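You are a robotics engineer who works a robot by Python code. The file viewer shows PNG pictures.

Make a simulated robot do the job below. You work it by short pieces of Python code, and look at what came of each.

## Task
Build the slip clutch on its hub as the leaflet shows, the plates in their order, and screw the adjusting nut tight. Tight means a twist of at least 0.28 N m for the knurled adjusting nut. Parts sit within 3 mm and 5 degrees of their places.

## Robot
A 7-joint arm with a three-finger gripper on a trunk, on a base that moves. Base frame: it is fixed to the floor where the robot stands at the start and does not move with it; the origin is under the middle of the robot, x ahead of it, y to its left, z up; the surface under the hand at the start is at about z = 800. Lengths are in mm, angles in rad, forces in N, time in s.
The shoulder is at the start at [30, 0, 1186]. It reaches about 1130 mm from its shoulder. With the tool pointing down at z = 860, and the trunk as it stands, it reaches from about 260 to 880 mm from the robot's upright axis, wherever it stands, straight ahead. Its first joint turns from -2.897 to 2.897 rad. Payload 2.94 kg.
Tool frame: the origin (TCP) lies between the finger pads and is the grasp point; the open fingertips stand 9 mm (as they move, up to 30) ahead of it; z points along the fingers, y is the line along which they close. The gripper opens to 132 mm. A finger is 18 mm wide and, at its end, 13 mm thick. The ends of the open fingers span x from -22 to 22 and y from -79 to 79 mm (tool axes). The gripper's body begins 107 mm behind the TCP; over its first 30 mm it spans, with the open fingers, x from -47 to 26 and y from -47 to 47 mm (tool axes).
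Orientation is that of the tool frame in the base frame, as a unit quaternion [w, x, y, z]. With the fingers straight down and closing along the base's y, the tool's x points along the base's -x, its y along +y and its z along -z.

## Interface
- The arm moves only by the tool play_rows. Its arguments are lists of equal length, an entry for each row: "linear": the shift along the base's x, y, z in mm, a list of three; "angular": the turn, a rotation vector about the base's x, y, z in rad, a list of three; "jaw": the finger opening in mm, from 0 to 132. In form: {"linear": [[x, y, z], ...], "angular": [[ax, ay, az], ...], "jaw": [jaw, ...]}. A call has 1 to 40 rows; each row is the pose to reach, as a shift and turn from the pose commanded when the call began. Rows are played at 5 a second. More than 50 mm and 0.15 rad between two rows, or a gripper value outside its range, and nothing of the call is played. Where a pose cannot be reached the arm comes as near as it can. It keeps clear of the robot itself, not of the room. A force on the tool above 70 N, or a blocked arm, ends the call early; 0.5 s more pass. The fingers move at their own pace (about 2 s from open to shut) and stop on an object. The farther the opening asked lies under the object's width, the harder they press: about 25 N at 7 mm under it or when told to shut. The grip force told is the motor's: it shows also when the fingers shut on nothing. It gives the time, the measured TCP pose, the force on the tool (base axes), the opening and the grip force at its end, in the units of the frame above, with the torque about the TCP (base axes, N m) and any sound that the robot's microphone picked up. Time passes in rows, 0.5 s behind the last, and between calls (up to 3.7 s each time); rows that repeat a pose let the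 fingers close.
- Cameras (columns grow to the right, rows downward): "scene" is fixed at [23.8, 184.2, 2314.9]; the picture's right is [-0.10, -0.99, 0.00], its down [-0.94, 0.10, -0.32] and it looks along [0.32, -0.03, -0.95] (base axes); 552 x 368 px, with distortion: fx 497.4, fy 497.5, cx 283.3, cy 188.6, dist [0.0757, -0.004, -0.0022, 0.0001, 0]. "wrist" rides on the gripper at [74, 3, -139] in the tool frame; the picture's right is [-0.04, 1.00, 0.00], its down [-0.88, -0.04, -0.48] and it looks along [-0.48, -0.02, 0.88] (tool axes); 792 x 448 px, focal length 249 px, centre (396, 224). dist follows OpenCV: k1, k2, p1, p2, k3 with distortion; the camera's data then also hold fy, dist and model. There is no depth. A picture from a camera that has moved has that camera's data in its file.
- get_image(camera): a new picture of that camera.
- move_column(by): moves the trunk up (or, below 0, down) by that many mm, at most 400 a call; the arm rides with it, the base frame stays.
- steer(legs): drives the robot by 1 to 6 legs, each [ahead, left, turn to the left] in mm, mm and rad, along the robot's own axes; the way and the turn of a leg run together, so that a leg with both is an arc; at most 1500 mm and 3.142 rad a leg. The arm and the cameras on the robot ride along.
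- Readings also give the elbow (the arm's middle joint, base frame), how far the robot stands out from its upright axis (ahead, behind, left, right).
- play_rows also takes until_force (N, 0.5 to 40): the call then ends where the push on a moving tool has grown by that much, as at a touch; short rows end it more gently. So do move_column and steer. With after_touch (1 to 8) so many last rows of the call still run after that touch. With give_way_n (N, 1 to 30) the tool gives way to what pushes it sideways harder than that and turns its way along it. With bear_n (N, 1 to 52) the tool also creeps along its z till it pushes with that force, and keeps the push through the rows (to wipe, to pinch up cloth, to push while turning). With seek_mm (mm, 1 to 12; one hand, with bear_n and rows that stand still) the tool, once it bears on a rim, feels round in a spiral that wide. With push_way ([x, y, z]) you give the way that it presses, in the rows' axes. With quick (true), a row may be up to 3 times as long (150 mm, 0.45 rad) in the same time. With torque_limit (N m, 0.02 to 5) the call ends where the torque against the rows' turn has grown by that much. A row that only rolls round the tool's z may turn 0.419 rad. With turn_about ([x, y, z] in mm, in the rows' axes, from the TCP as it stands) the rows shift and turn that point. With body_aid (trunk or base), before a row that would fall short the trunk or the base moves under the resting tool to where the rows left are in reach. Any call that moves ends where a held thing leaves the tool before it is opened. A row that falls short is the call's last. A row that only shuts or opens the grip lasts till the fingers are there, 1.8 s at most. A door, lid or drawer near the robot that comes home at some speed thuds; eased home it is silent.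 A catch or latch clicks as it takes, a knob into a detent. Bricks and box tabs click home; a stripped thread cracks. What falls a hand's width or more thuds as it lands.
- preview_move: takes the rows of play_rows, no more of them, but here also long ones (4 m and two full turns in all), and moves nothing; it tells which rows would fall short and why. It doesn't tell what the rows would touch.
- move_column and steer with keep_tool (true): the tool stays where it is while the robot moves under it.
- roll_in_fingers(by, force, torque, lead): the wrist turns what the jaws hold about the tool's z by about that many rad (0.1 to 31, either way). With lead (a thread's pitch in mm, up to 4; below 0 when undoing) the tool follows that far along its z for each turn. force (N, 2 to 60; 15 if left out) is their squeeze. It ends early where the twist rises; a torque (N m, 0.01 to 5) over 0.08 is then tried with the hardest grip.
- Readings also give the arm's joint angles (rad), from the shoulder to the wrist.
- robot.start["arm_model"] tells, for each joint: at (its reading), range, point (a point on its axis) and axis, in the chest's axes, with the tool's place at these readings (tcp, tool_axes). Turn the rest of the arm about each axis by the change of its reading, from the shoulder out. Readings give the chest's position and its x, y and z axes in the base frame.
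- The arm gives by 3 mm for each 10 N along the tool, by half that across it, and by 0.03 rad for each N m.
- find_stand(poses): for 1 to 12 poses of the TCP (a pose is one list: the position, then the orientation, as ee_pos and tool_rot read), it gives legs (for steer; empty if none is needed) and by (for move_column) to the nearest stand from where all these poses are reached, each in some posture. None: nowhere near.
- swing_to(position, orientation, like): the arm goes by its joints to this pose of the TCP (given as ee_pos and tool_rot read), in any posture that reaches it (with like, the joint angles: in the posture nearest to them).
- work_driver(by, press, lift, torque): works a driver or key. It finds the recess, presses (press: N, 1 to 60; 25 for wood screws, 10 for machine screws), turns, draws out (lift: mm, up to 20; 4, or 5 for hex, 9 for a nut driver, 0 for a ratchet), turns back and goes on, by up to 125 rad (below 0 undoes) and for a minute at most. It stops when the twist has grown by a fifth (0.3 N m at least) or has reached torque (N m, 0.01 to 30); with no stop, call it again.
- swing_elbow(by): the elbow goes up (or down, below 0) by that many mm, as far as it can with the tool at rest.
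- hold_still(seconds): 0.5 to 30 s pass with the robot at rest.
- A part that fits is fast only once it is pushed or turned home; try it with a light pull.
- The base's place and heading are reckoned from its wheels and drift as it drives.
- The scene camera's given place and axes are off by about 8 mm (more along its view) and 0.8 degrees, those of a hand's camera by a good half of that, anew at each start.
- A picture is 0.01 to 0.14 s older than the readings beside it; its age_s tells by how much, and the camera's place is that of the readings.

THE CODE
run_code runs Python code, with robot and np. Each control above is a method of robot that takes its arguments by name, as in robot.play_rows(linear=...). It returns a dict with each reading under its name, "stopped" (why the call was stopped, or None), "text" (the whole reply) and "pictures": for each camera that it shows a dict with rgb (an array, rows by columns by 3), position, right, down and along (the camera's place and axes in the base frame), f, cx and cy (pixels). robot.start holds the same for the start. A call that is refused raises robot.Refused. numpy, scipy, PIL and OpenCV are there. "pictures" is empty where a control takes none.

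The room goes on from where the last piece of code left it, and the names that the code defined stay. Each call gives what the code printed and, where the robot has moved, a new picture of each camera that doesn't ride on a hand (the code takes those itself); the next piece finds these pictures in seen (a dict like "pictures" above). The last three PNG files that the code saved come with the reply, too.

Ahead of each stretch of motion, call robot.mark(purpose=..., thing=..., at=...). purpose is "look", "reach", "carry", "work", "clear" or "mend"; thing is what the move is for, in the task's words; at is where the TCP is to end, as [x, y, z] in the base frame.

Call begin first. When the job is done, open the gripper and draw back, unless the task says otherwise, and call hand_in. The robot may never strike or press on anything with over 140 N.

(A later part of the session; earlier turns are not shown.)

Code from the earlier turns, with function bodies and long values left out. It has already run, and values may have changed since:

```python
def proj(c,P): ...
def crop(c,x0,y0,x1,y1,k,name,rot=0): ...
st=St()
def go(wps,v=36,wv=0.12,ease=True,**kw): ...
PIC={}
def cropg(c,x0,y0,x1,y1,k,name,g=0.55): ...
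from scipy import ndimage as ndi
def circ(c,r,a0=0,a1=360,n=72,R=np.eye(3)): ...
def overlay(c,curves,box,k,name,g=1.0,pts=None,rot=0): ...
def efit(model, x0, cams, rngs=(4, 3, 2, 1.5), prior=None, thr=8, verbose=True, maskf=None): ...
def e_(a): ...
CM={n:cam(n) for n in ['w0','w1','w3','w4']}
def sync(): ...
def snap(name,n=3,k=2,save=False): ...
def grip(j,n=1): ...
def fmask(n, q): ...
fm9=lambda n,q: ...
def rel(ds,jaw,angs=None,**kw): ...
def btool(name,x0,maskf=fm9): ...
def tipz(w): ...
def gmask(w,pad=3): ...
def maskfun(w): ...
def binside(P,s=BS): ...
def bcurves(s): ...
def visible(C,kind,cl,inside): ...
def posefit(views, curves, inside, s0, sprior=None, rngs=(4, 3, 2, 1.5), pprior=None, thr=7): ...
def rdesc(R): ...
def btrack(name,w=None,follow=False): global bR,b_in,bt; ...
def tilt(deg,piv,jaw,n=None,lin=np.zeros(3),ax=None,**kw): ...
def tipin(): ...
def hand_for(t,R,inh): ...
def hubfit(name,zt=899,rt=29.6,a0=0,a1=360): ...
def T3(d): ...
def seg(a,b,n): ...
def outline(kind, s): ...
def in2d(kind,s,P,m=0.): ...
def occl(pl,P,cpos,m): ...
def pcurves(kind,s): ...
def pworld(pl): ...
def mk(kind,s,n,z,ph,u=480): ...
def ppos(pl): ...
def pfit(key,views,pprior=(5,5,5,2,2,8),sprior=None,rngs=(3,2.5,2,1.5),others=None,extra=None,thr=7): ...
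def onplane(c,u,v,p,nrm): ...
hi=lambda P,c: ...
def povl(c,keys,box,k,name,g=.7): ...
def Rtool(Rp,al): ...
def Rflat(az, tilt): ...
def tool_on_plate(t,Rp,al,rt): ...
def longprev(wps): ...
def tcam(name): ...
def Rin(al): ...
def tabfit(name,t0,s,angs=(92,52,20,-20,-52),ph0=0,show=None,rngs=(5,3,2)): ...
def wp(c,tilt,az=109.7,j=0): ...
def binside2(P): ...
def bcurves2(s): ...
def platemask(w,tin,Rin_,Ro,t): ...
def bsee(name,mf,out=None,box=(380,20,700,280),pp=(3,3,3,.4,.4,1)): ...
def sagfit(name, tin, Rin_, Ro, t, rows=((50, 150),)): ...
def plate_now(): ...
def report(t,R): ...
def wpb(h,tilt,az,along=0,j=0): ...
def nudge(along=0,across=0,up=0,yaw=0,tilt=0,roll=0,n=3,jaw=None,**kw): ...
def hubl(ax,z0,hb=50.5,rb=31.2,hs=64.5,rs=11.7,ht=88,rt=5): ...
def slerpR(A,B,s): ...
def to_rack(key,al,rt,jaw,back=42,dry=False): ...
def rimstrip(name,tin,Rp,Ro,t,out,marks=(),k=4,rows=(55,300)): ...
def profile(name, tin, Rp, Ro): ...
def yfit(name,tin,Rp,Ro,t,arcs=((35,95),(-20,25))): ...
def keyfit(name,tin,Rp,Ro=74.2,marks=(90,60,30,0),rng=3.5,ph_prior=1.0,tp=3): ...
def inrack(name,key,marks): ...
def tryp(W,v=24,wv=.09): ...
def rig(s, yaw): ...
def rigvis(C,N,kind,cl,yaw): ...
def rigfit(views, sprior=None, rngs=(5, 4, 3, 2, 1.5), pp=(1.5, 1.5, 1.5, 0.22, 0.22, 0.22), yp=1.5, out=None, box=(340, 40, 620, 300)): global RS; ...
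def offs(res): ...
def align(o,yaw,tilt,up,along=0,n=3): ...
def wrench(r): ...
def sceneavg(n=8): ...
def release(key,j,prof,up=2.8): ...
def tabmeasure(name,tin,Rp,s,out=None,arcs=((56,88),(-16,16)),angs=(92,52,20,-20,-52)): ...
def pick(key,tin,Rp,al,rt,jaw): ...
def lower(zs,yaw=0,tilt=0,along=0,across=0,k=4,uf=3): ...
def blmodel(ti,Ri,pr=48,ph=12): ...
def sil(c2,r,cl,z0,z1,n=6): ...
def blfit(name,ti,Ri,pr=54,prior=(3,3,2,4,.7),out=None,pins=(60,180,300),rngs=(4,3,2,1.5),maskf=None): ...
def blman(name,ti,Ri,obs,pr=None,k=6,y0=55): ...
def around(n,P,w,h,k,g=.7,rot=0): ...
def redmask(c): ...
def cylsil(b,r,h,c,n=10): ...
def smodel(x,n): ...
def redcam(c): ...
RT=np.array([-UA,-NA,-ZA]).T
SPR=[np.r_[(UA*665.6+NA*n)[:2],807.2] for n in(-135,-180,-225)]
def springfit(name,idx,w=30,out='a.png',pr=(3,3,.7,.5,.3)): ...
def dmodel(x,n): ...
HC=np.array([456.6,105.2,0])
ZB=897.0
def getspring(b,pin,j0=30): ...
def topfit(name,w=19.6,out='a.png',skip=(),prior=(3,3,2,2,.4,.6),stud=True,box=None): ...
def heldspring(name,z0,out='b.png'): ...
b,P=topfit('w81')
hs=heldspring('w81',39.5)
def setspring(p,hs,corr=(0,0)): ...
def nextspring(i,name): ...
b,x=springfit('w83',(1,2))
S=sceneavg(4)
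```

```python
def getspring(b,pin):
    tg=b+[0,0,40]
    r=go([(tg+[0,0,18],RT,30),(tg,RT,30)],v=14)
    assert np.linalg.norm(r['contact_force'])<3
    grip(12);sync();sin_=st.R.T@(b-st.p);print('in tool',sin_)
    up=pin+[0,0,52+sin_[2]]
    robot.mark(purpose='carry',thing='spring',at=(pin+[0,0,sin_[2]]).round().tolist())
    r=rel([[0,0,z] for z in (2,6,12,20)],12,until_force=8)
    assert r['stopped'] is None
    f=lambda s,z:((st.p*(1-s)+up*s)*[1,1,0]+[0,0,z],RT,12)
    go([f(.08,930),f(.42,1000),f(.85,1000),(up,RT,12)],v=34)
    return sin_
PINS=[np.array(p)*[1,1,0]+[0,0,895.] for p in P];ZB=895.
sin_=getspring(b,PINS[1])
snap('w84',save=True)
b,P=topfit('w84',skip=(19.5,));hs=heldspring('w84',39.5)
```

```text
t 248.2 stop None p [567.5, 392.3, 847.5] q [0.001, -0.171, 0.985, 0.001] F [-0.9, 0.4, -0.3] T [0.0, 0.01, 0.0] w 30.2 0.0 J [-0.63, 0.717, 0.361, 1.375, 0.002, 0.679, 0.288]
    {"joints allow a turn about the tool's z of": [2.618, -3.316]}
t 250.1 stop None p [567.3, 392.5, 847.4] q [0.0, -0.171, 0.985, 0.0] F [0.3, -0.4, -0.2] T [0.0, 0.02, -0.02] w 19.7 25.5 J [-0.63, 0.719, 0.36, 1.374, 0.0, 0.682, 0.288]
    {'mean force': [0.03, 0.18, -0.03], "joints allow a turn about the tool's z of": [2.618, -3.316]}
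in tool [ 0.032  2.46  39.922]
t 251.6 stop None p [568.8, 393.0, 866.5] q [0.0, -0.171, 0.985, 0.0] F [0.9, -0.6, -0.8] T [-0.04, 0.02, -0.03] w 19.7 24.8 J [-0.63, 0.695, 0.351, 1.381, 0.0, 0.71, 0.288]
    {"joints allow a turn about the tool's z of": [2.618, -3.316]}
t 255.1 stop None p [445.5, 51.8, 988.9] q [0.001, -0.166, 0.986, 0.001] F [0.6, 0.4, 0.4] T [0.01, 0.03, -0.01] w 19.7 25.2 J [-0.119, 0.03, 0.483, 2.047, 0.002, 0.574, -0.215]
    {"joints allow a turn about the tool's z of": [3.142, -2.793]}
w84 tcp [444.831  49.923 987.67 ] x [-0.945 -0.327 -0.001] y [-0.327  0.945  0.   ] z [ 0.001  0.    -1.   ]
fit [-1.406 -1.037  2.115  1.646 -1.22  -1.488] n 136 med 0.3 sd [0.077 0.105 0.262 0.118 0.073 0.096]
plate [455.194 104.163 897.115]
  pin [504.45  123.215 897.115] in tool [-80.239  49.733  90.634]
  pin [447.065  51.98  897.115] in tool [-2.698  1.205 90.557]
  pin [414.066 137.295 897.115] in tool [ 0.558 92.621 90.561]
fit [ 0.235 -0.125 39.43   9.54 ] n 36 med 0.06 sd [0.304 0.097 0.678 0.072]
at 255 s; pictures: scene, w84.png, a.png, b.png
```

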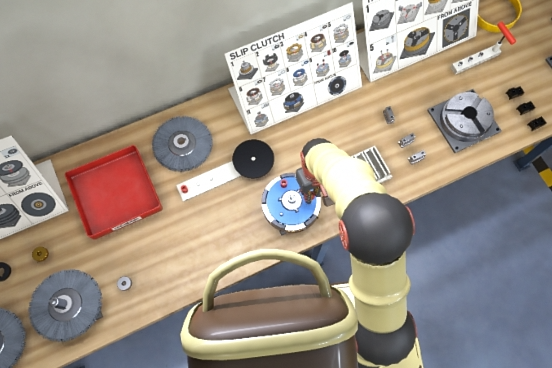

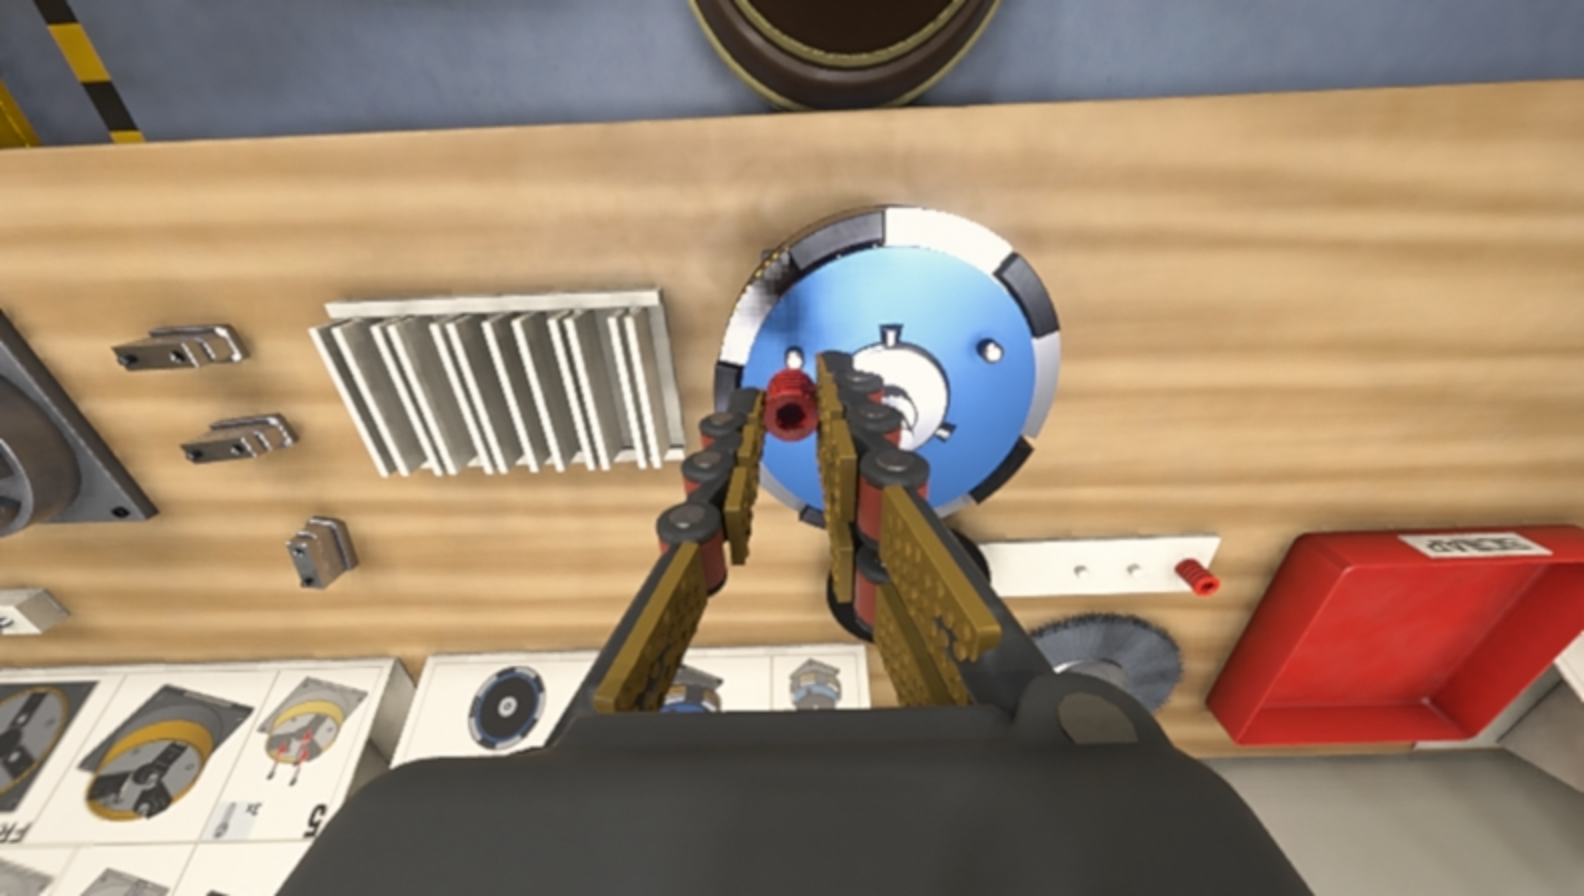

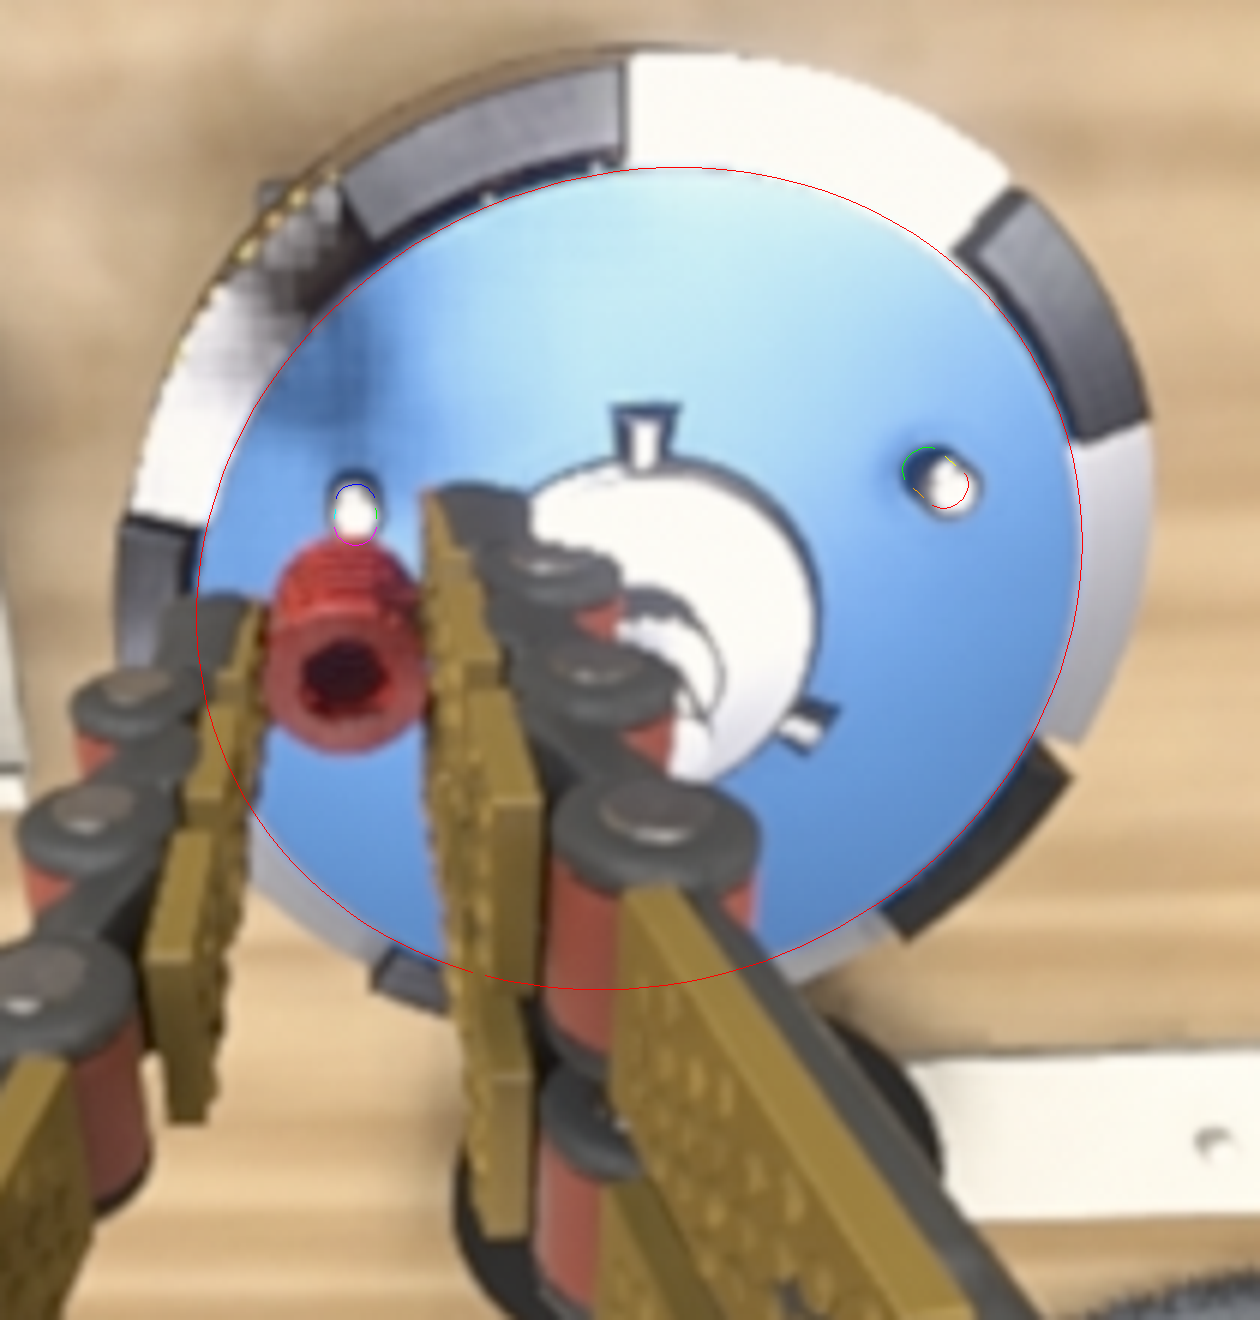

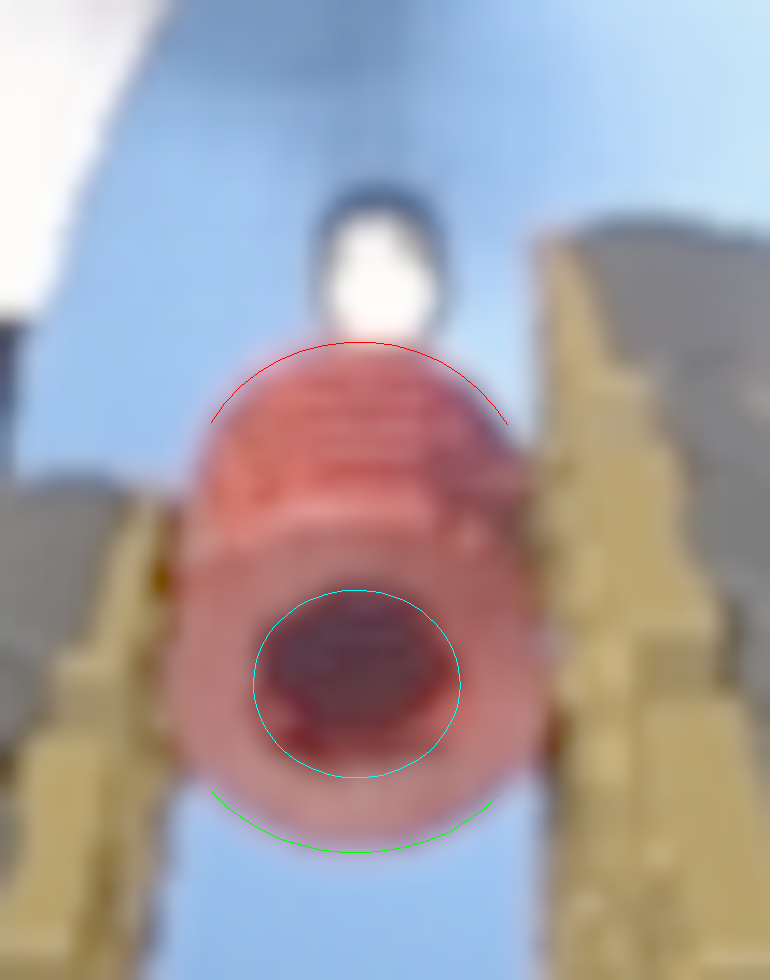

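```python
r=setspring(st.p+st.R@np.array([-2.45,1.25,92.3]),hs)
snap('w85');cropg(CM['w85'],340,110,450,240,10,'c.png',.6)
```

```text
offset [  2.133   2.199 -52.868]
t 258.2 stop stopped in row 11: the force on the tool changed by as much as was asked; the commanded pose now lies on the row's line, as far along as the tool got p [447.9, 53.0, 945.1] q [0.001, -0.166, 0.986, 0.001] F [-0.6, -0.4, -0.8] T [0.01, 0.01, -0.01] w 19.7 25.0 J [-0.124, 0.098, 0.534, 2.025, 0.002, 0.48, -0.211]
    {"joints allow a turn about the tool's z of": [3.142, -2.793], 'stopped in row 11': "the force on the tool changed by as much as was asked; the commanded pose now lies on the row's line, as far along as the tool got"}
spring foot now [448.169  53.348 905.07 ] F [-0.6, -0.4, -0.8]
w85 tcp [448.23   53.576 944.5  ] x [-0.945 -0.328 -0.003] y [-0.328  0.945 -0.002] z [ 0.003 -0.001 -1.   ]
at 258 s; pictures: scene, c.png
```

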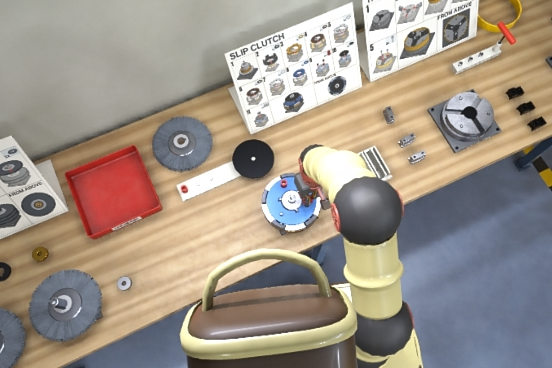

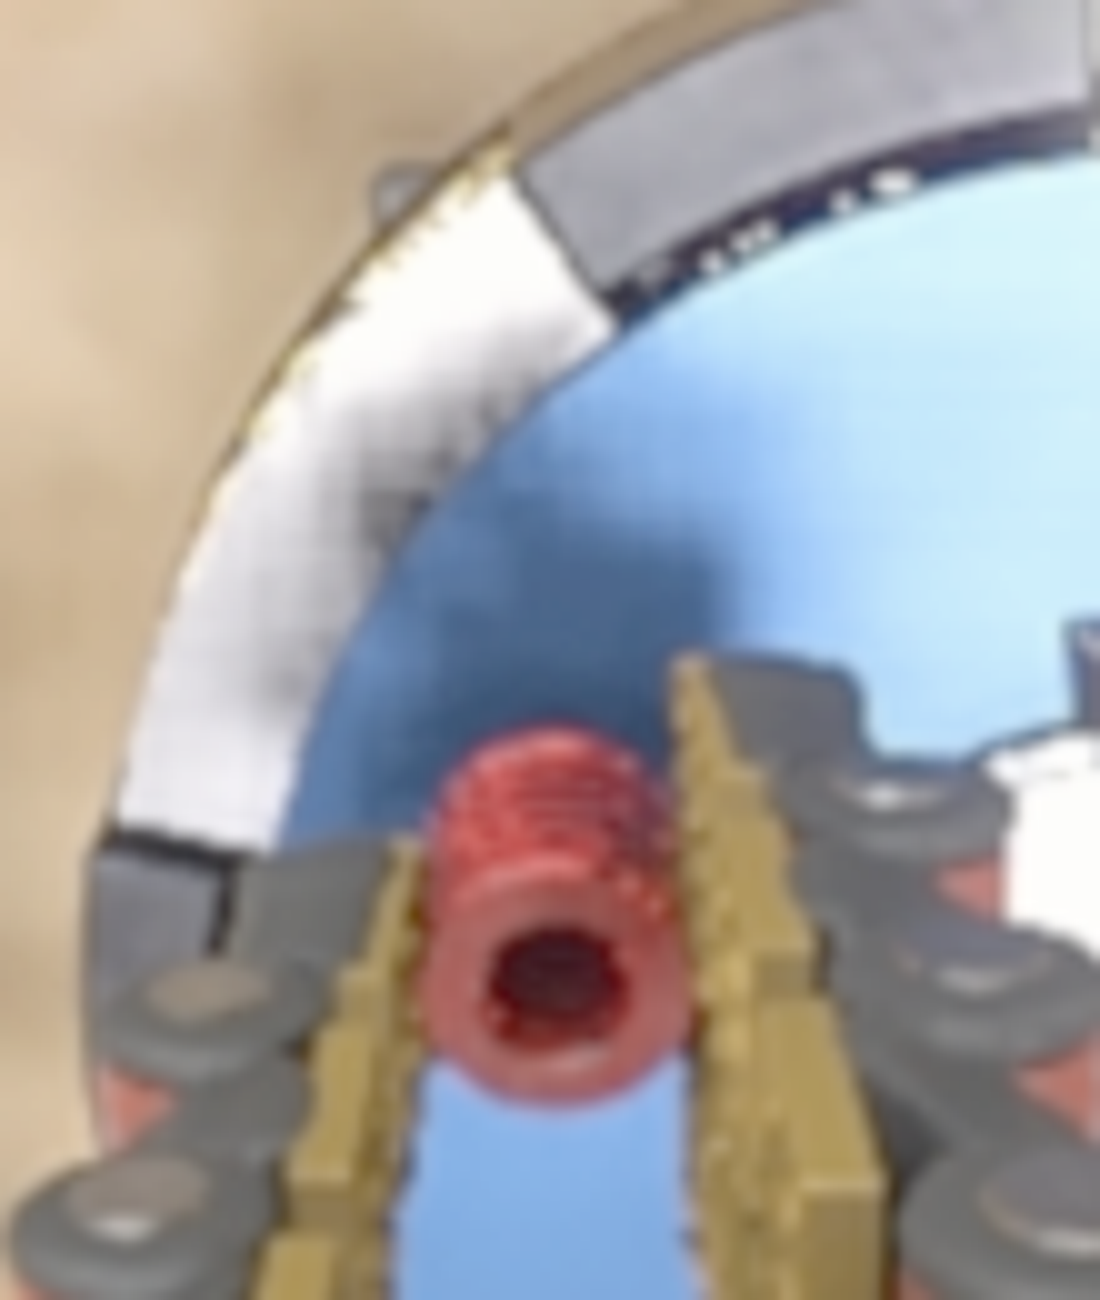

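```python
def topfit2(name,w=19.6,out=None,zp=2.,ph=.24,pr=54.5):
    c=CM[name];mf=maskfun(w)
    def model(x,n):
        b=HC+[x[0],x[1],ZB+x[2]];return [circ(b,74.3,0,358,160)]
    def mk(n,q):
        a=c['rgb'].astype(float);red=ndi.binary_dilation((a[...,0]>2.2*a[...,1])&(a[...,0]>35),iterations=3)
        return mf(n,q)&~red[np.clip(np.round(q[:,1]).astype(int),0,447),np.clip(np.round(q[:,0]).astype(int),0,791)]
    x=efit(model,np.zeros(3),{name:c},rngs=(4,3,2,1.5),prior=[3,3,zp],thr=10,maskf=mk)
    b=HC+[x[0],x[1],ZB+x[2]];P=[b+pr*e_(a+ph) for a in (19.5,259.5,139.5)]
    u=proj(c,b[None])[0].astype(int)
    if out: overlay(c,model(x,0)+[circ(p,4.6) for p in P]+[circ(p+[0,0,11],3.5) for p in P],(u[0]-125,max(0,u[1]-125),u[0]+125,u[1]+115),5,out,.8)
    print(name,'plate',b);[print('  pin',p,'in tool',PIC[name]['R'].T@(p-PIC[name]['p'])) for p in P]
    return b,P
for n in('w81','w82','w84','w85'): b,P=topfit2(n,out='a.png' if n=='w85' else None)
print(heldspring('w82',39.5));hs2=heldspring('w85',39.5)
```

```text
fit [ 0.251 -0.731  0.606] n 128 med 0.3 sd [0.055 0.073 0.157]
w81 plate [456.851 104.469 895.606]
  pin [508.148 122.876 895.606] in tool [ 0.463 -0.049 91.379]
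  pin [447.144  50.84  895.606] in tool [ 82.023 -47.575  91.148]
  pin [415.261 139.69  895.606] in tool [82.402 46.821 91.196]
fit [-0.363  0.663  0.034] n 100 med 0.12 sd [0.046 0.038 0.077]
w82 plate [456.237 105.863 895.034]
  pin [507.535 124.271 895.034] in tool [-0.522  0.532 38.095]
  pin [446.53   52.235 895.034] in tool [ 81.021 -47.022  37.625]
  pin [414.647 141.084 895.034] in tool [81.432 47.374 37.629]
fit [-1.437 -1.127  1.663] n 105 med 0.27 sd [0.076 0.093 0.263]
w84 plate [455.163 104.073 896.663]
  pin [506.46  122.481 896.663] in tool [-81.897  48.381  91.088]
  pin [445.456  50.445 896.663] in tool [-0.675  0.281 91.007]
  pin [413.573 139.294 896.663] in tool [ 0.37  94.672 91.013]
fit [-0.666  0.094  0.889] n 100 med 0.3 sd [0.069 0.083 0.162]
w85 plate [455.934 105.294 895.889]
  pin [507.232 123.702 895.889] in tool [-78.591  47.015  48.734]
  pin [446.227  51.666 895.889] in tool [ 2.646 -1.062 48.606]
  pin [414.344 140.515 895.889] in tool [ 3.663 93.329 48.435]
fit [-0.337 -0.018 39.382  9.737] n 34 med 0.17 sd [0.333 0.163 0.721 0.101]
[-0.337 -0.018 39.382]
fit [ 1.195 -0.081 39.48  10.52 ] n 34 med 0.1 sd [0.309 0.137 0.698 0.086]
at 258 s; pictures: a.png, b.png
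```

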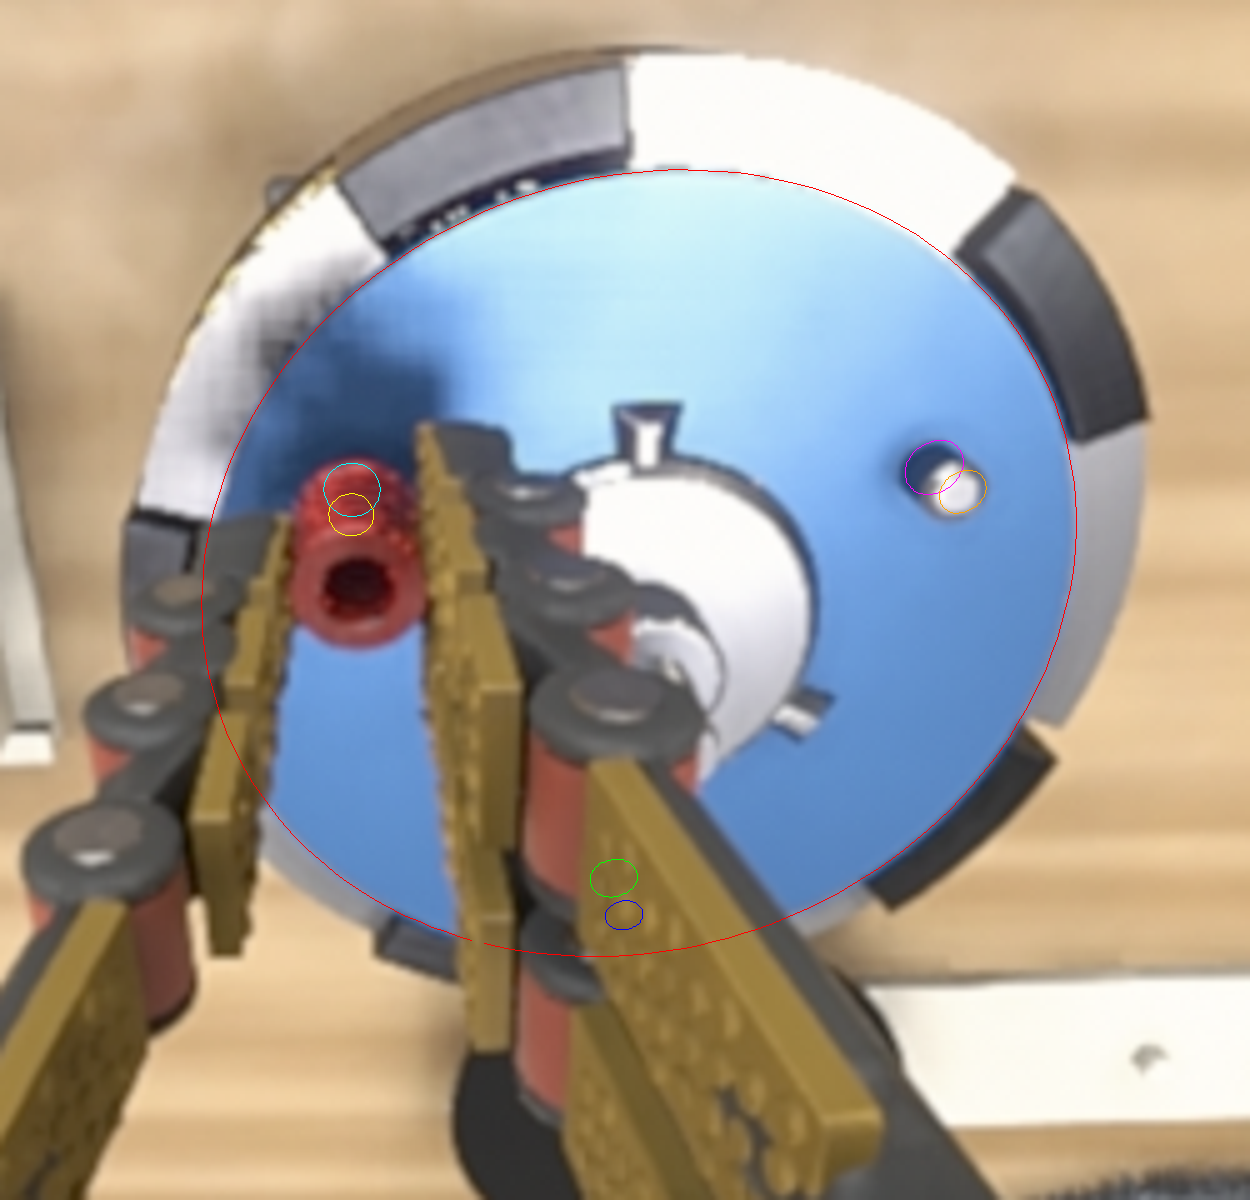

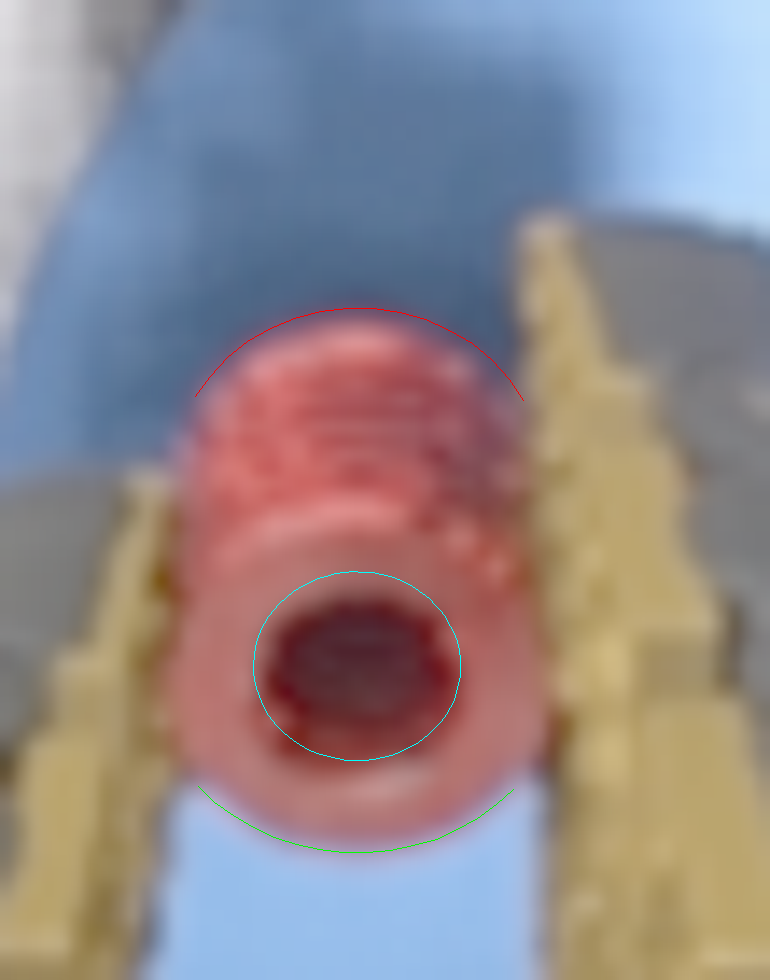

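```python
d=st.R@np.array([1.1,-.9,0])
r=rel([d*.6+[0,0,.3],d+[0,0,.3]]+[d-[0,0,z] for z in np.arange(.8,12.1,1.4)],12,until_force=4)
snap('w86');print(st.p+st.R@hs);cropg(CM['w86'],340,110,450,240,10,'c.png',.6)
```

```text
t 261.0 stop stopped in row 11: the force on the tool changed by as much as was asked; the commanded pose now lies on the row's line, as far along as the tool got p [447.0, 53.0, 936.5] q [0.001, -0.166, 0.986, 0.001] F [0.6, -0.1, 1.3] T [0.02, 0.01, -0.02] w 19.7 24.7 J [-0.122, 0.11, 0.546, 2.021, 0.003, 0.459, -0.213]
    {"joints allow a turn about the tool's z of": [3.142, -2.793], 'stopped in row 11': "the force on the tool changed by as much as was asked; the commanded pose now lies on the row's line, as far along as the tool got"}
w86 tcp [448.12   52.617 935.685] x [-0.945 -0.327 -0.001] y [-0.327  0.945 -0.001] z [ 0.001 -0.001 -1.   ]
[447.997  52.385 896.255]
at 261 s; pictures: scene, c.png
```

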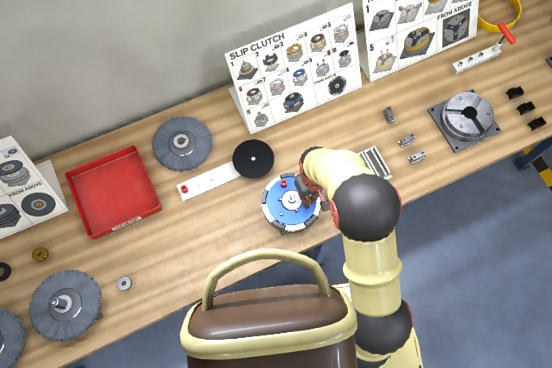

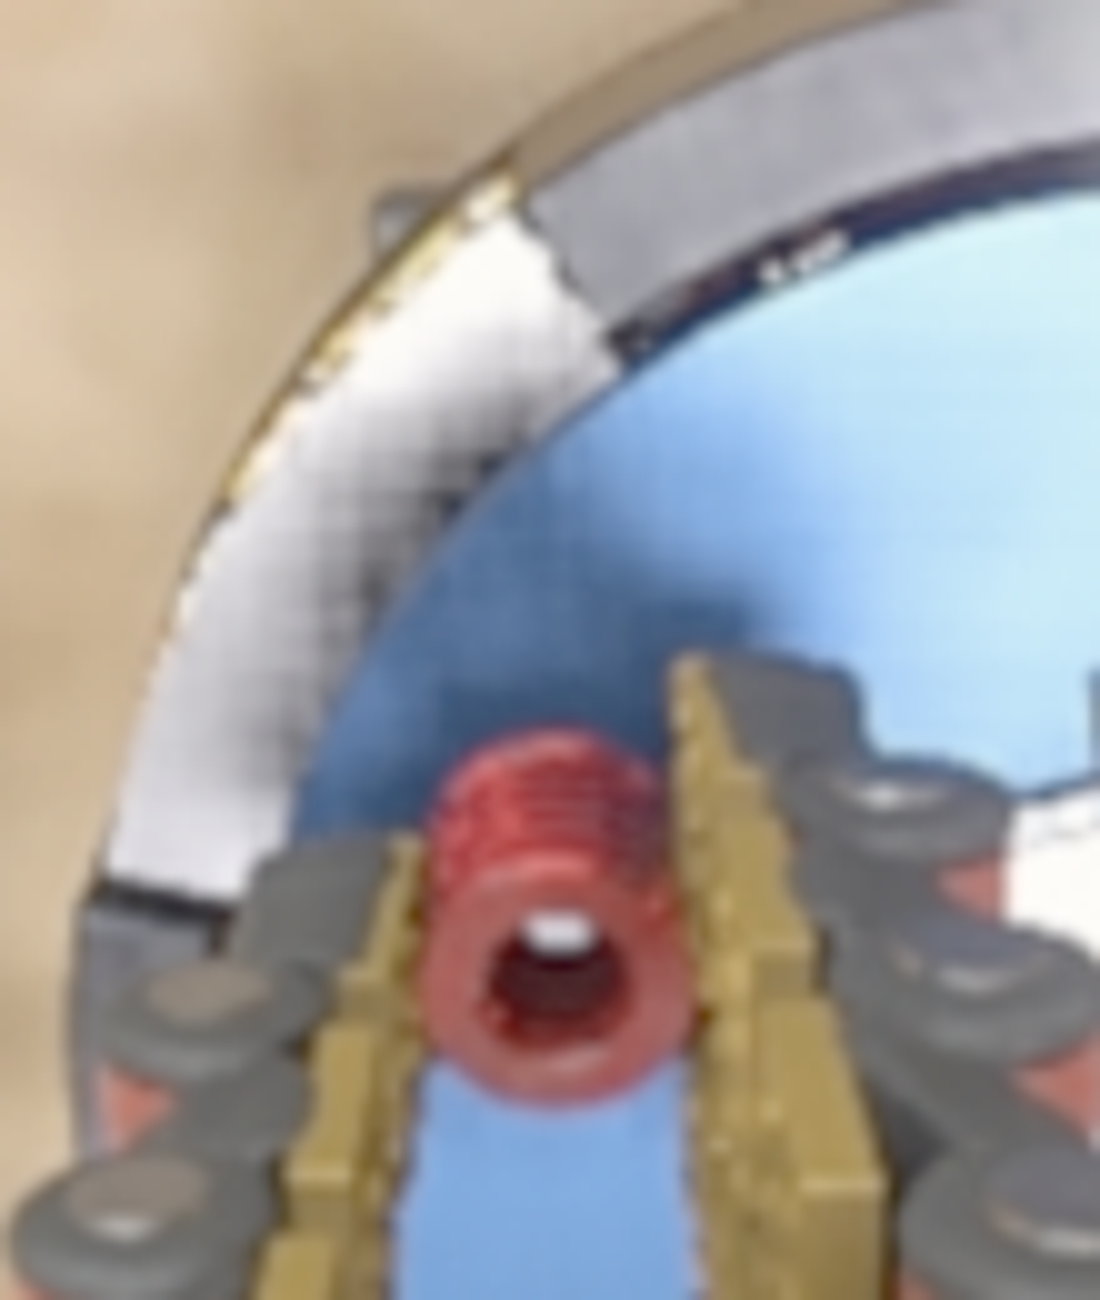

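```python
def nextspring(i,name):
    robot.mark(purpose='clear',thing='spring',at=(st.p+[0,0,45]).round().tolist())
    grip(29)
    pre=SPR[i]+[0,1.5,74]
    robot.mark(purpose='reach',thing='spring',at=(SPR[i]+[0,0,40]).round().tolist())
    p0=st.p.copy()
    w=[(p0+[0,0,40],RT,29),((p0*.93+pre*.07)*[1,1,0]+[0,0,995],RT,29),((p0*.5+pre*.5)*[1,1,0]+[0,0,985],RT,29),(pre+[0,0,18],RT,29),(pre,RT,29)]
    go(w,v=34);snap(name)
nextspring(2,'w87')
b,x=springfit('w87',(2,),w=29)
S=sceneavg(4);crop(S,262,172,322,232,14,'s.png')
```

```text
t 261.7 stop None p [447.0, 53.0, 936.0] q [0.0, -0.166, 0.986, 0.001] F [0.5, 0.5, 0.1] T [-0.06, 0.0, 0.0] w 29.0 0.2 J [-0.124, 0.112, 0.546, 2.021, 0.0, 0.459, -0.209]
    {'mean force': [0.04, -0.31, -0.05], "joints allow a turn about the tool's z of": [3.142, -2.793]}
t 265.4 stop None p [552.7, 435.8, 880.9] q [0.002, -0.169, 0.986, -0.001] F [0.3, 0.8, 0.1] T [0.03, 0.0, 0.04] w 29.0 0.0 J [-0.696, 0.696, 0.374, 1.316, -0.005, 0.75, 0.36]
    {"joints allow a turn about the tool's z of": [2.618, -3.316]}
w87 tcp [552.594 435.787 880.551] x [-0.943 -0.334 -0.   ] y [-0.334  0.943 -0.006] z [ 0.002 -0.006 -1.   ]
fit [ 0.173  1.67   0.015 24.156  9.601] n 49 med 0.08 sd [0.268 0.109 0.696 0.464 0.093]
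spring base [552.489 435.947 807.215] in tool [ 0.074  0.63  73.333]
at 265 s; pictures: scene, a.png, s.png
```

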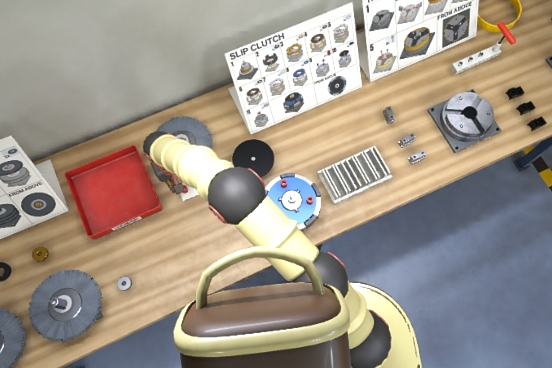

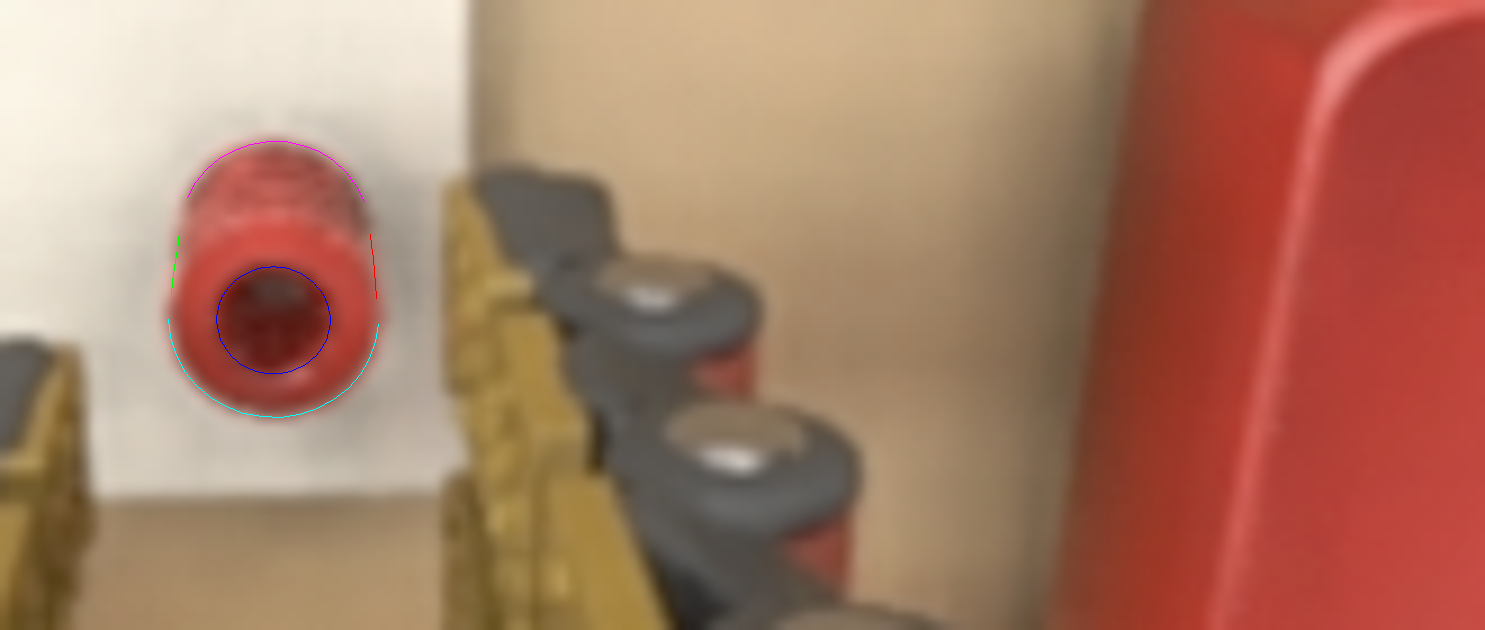

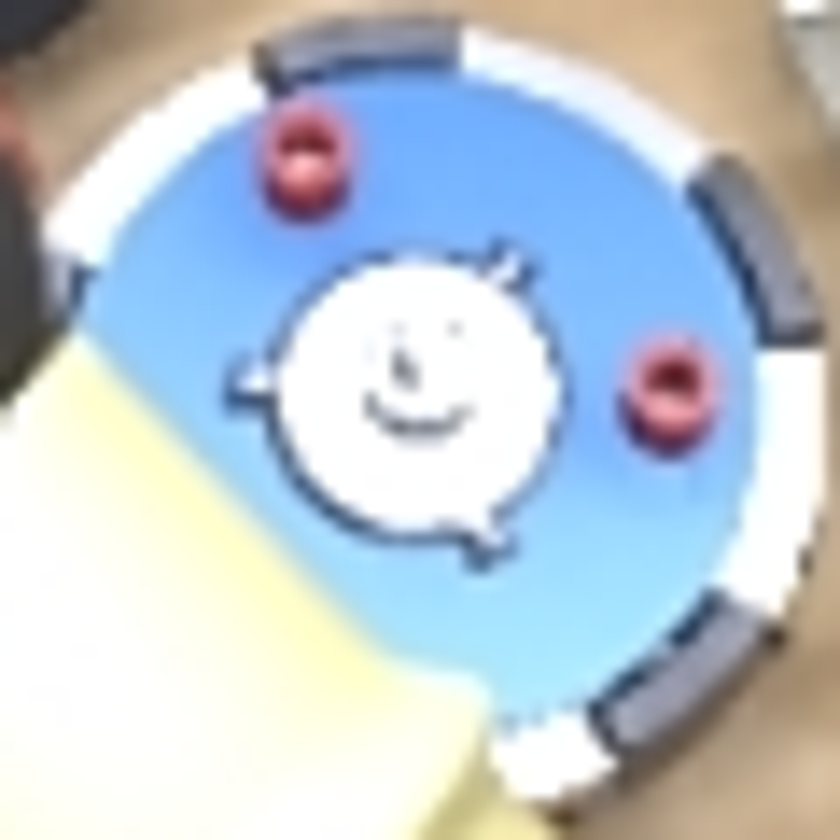

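```python
def getspring(b,pin,j0=29):
    tg=b+[0,0,40]
    r=go([(tg+[0,0,18],RT,j0),(tg,RT,j0)],v=14)
    assert np.linalg.norm(r['contact_force'])<3
    grip(12);sync();sin_=st.R.T@(b-st.p);print('in tool',sin_)
    up=pin+[0,0,52+sin_[2]]
    robot.mark(purpose='carry',thing='spring',at=(pin+[0,0,sin_[2]]).round().tolist())
    r=rel([[0,0,z] for z in (2,6,12,20)],12,until_force=8)
    assert r['stopped'] is None
    f=lambda s,z:((st.p*(1-s)+up*s)*[1,1,0]+[0,0,z],RT,12)
    go([f(.08,925),f(.5,992),f(.9,995),(up,RT,12)],v=32)
    return sin_
sin_=getspring(b,np.array([415.2,140.2,895.]))
snap('w88',save=False)
b,P=topfit2('w88',out='a.png');hs=heldspring('w88',39.5)
```

```text
t 266.6 stop None p [552.9, 435.8, 847.8] q [0.001, -0.169, 0.986, 0.003] F [-0.2, -0.2, -0.4] T [0.02, 0.01, -0.01] w 29.0 0.0 J [-0.693, 0.74, 0.391, 1.297, 0.003, 0.702, 0.349]
    {"joints allow a turn about the tool's z of": [2.618, -3.316]}
t 268.0 stop None p [552.1, 436.2, 844.5] q [0.001, -0.169, 0.986, 0.002] F [0.3, 0.8, 0.3] T [0.01, 0.05, -0.02] w 19.7 25.3 J [-0.693, 0.744, 0.389, 1.295, 0.003, 0.705, 0.351]
    {'mean force': [0.14, -0.15, 0.07], "joints allow a turn about the tool's z of": [2.618, -3.316]}
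in tool [ 0.653  0.524 39.605]
t 269.4 stop None p [552.7, 435.1, 868.1] q [0.001, -0.169, 0.986, 0.002] F [1.1, 0.1, 0.0] T [-0.03, -0.01, -0.02] w 19.7 24.8 J [-0.693, 0.71, 0.382, 1.309, 0.003, 0.731, 0.351]
    {"joints allow a turn about the tool's z of": [2.618, -3.316]}
t 272.6 stop None p [415.4, 141.1, 985.8] q [-0.002, -0.17, 0.985, 0.0] F [0.1, -0.4, 0.2] T [0.0, 0.0, 0.0] w 19.7 25.1 J [-0.346, -0.005, 0.532, 2.039, 0.003, 0.579, 0.0]
    {"joints allow a turn about the tool's z of": [2.967, -2.967]}
w88 tcp [416.116 139.018 986.652] x [-0.943 -0.334  0.005] y [-0.334  0.943  0.001] z [-0.005 -0.001 -1.   ]
fit [-0.638 -0.407  4.053] n 93 med 0.2 sd [0.112 0.141 0.255]
w88 plate [455.962 104.793 899.053]
  pin [507.259 123.201 899.053] in tool [-81.045 -45.388  87.192]
  pin [446.254  51.165 899.053] in tool [  0.508 -92.925  87.549]
  pin [414.372 140.014 899.053] in tool [ 0.899  1.471 87.605]
fit [ 0.237 -0.218 39.41   9.615] n 36 med 0.05 sd [0.312 0.097 0.697 0.074]
at 273 s; pictures: scene, a.png, b.png
```

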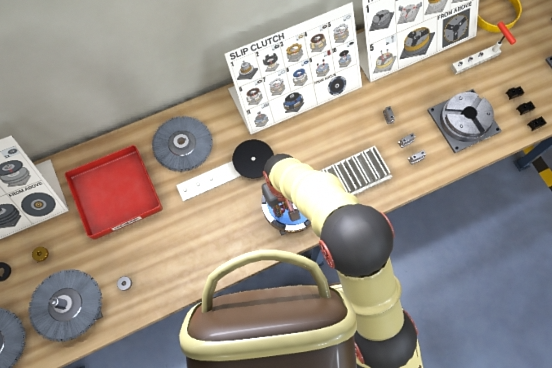

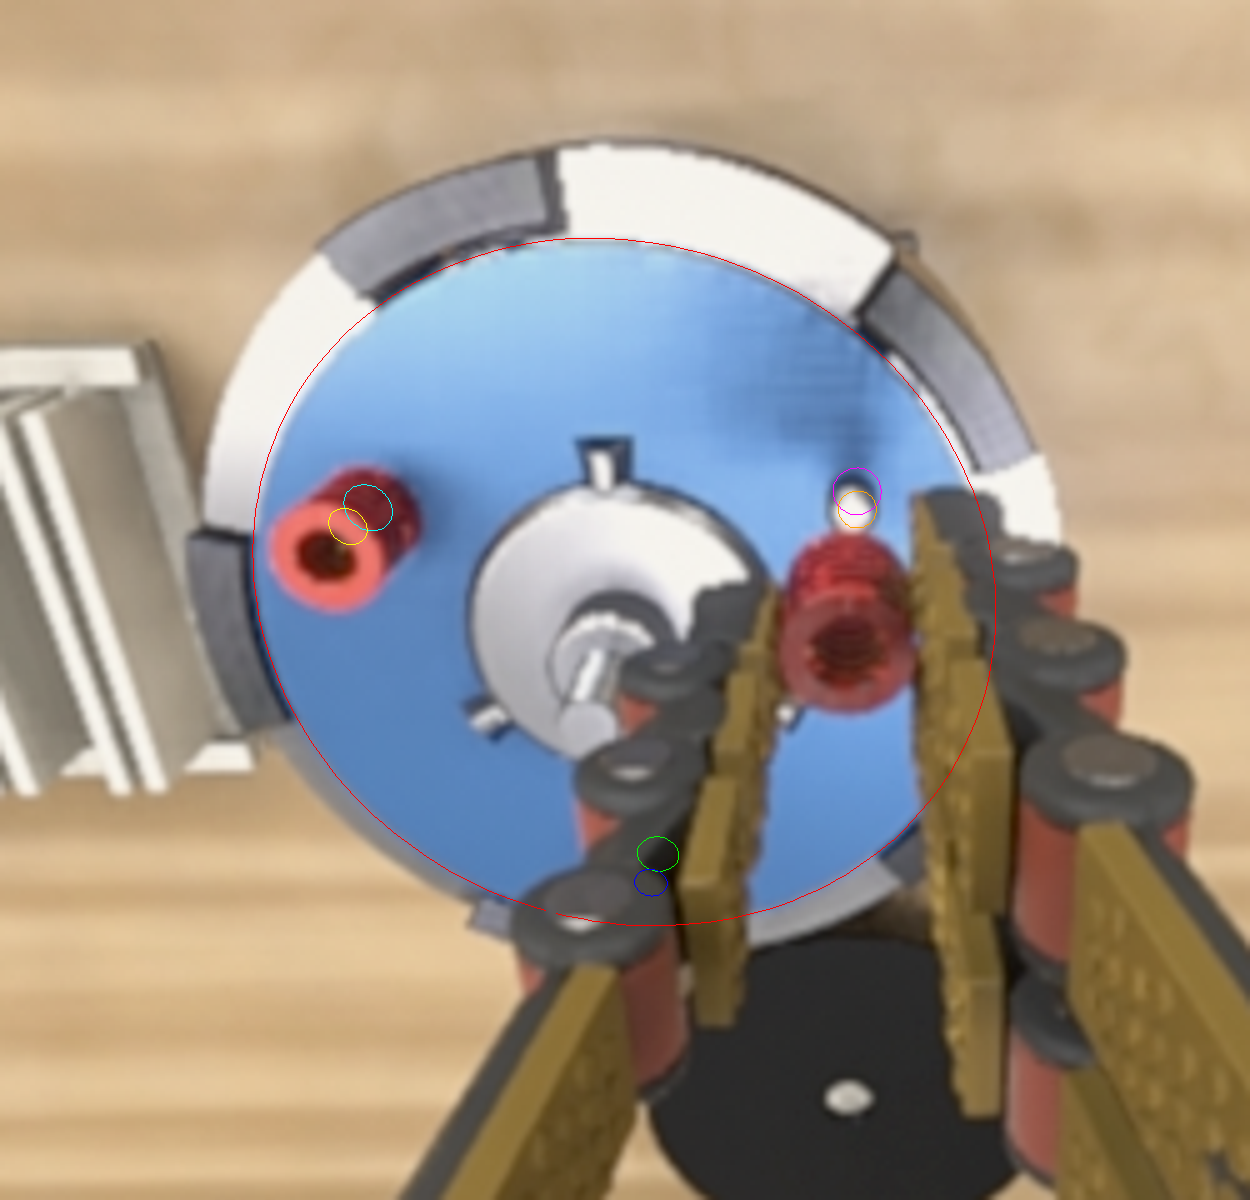

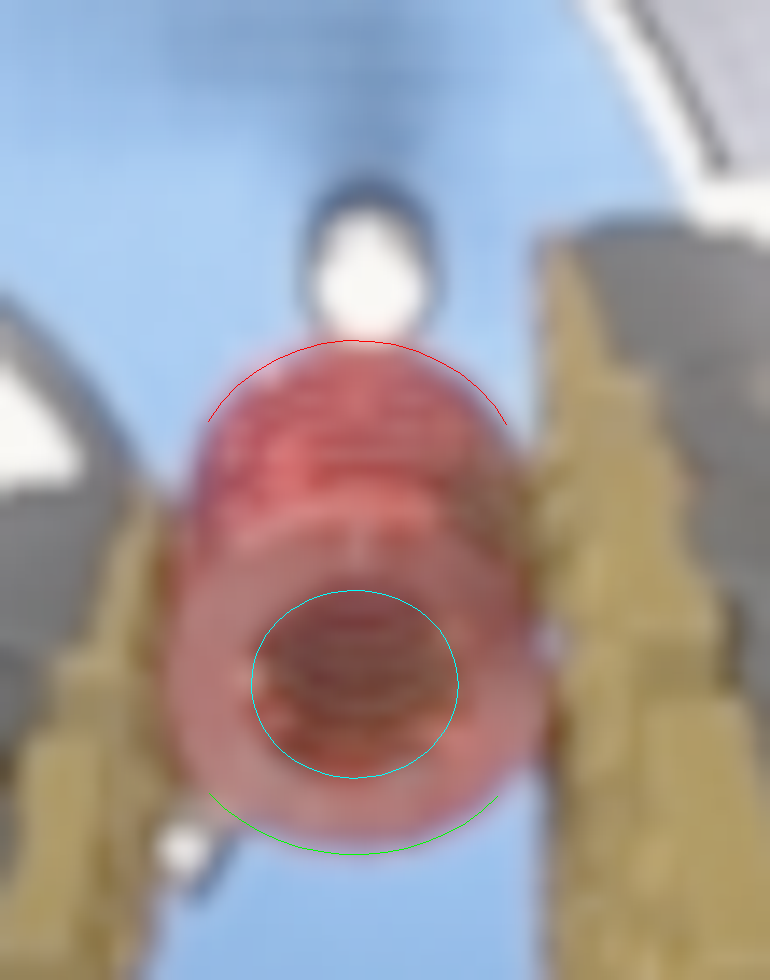

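```python
r=setspring(st.p+st.R@np.array([-1.15,.45,91.5]),hs)
snap('w89');cropg(CM['w89'],340,110,450,240,10,'c.png',.6)
```

```text
offset [  0.843   1.04  -52.096]
t 276.9 stop stopped in row 16: the force on the tool changed by as much as was asked; the commanded pose now lies on the row's line, as far along as the tool got p [416.4, 141.7, 934.2] q [-0.002, -0.17, 0.985, -0.001] F [0.1, -0.4, 0.0] T [0.0, 0.02, 0.01] w 19.7 24.7 J [-0.349, 0.072, 0.595, 2.014, 0.003, 0.463, 0.003]
    {"joints allow a turn about the tool's z of": [2.967, -2.967], 'stopped in row 16': "the force on the tool changed by as much as was asked; the commanded pose now lies on the row's line, as far along as the tool got"}
spring foot now [416.028 140.73  894.7  ] F [0.1, -0.4, 0.0]
w89 tcp [416.388 141.046 934.108] x [-0.942 -0.335  0.005] y [-0.335  0.942  0.001] z [-0.005 -0.001 -1.   ]
at 277 s; pictures: scene, c.png
```

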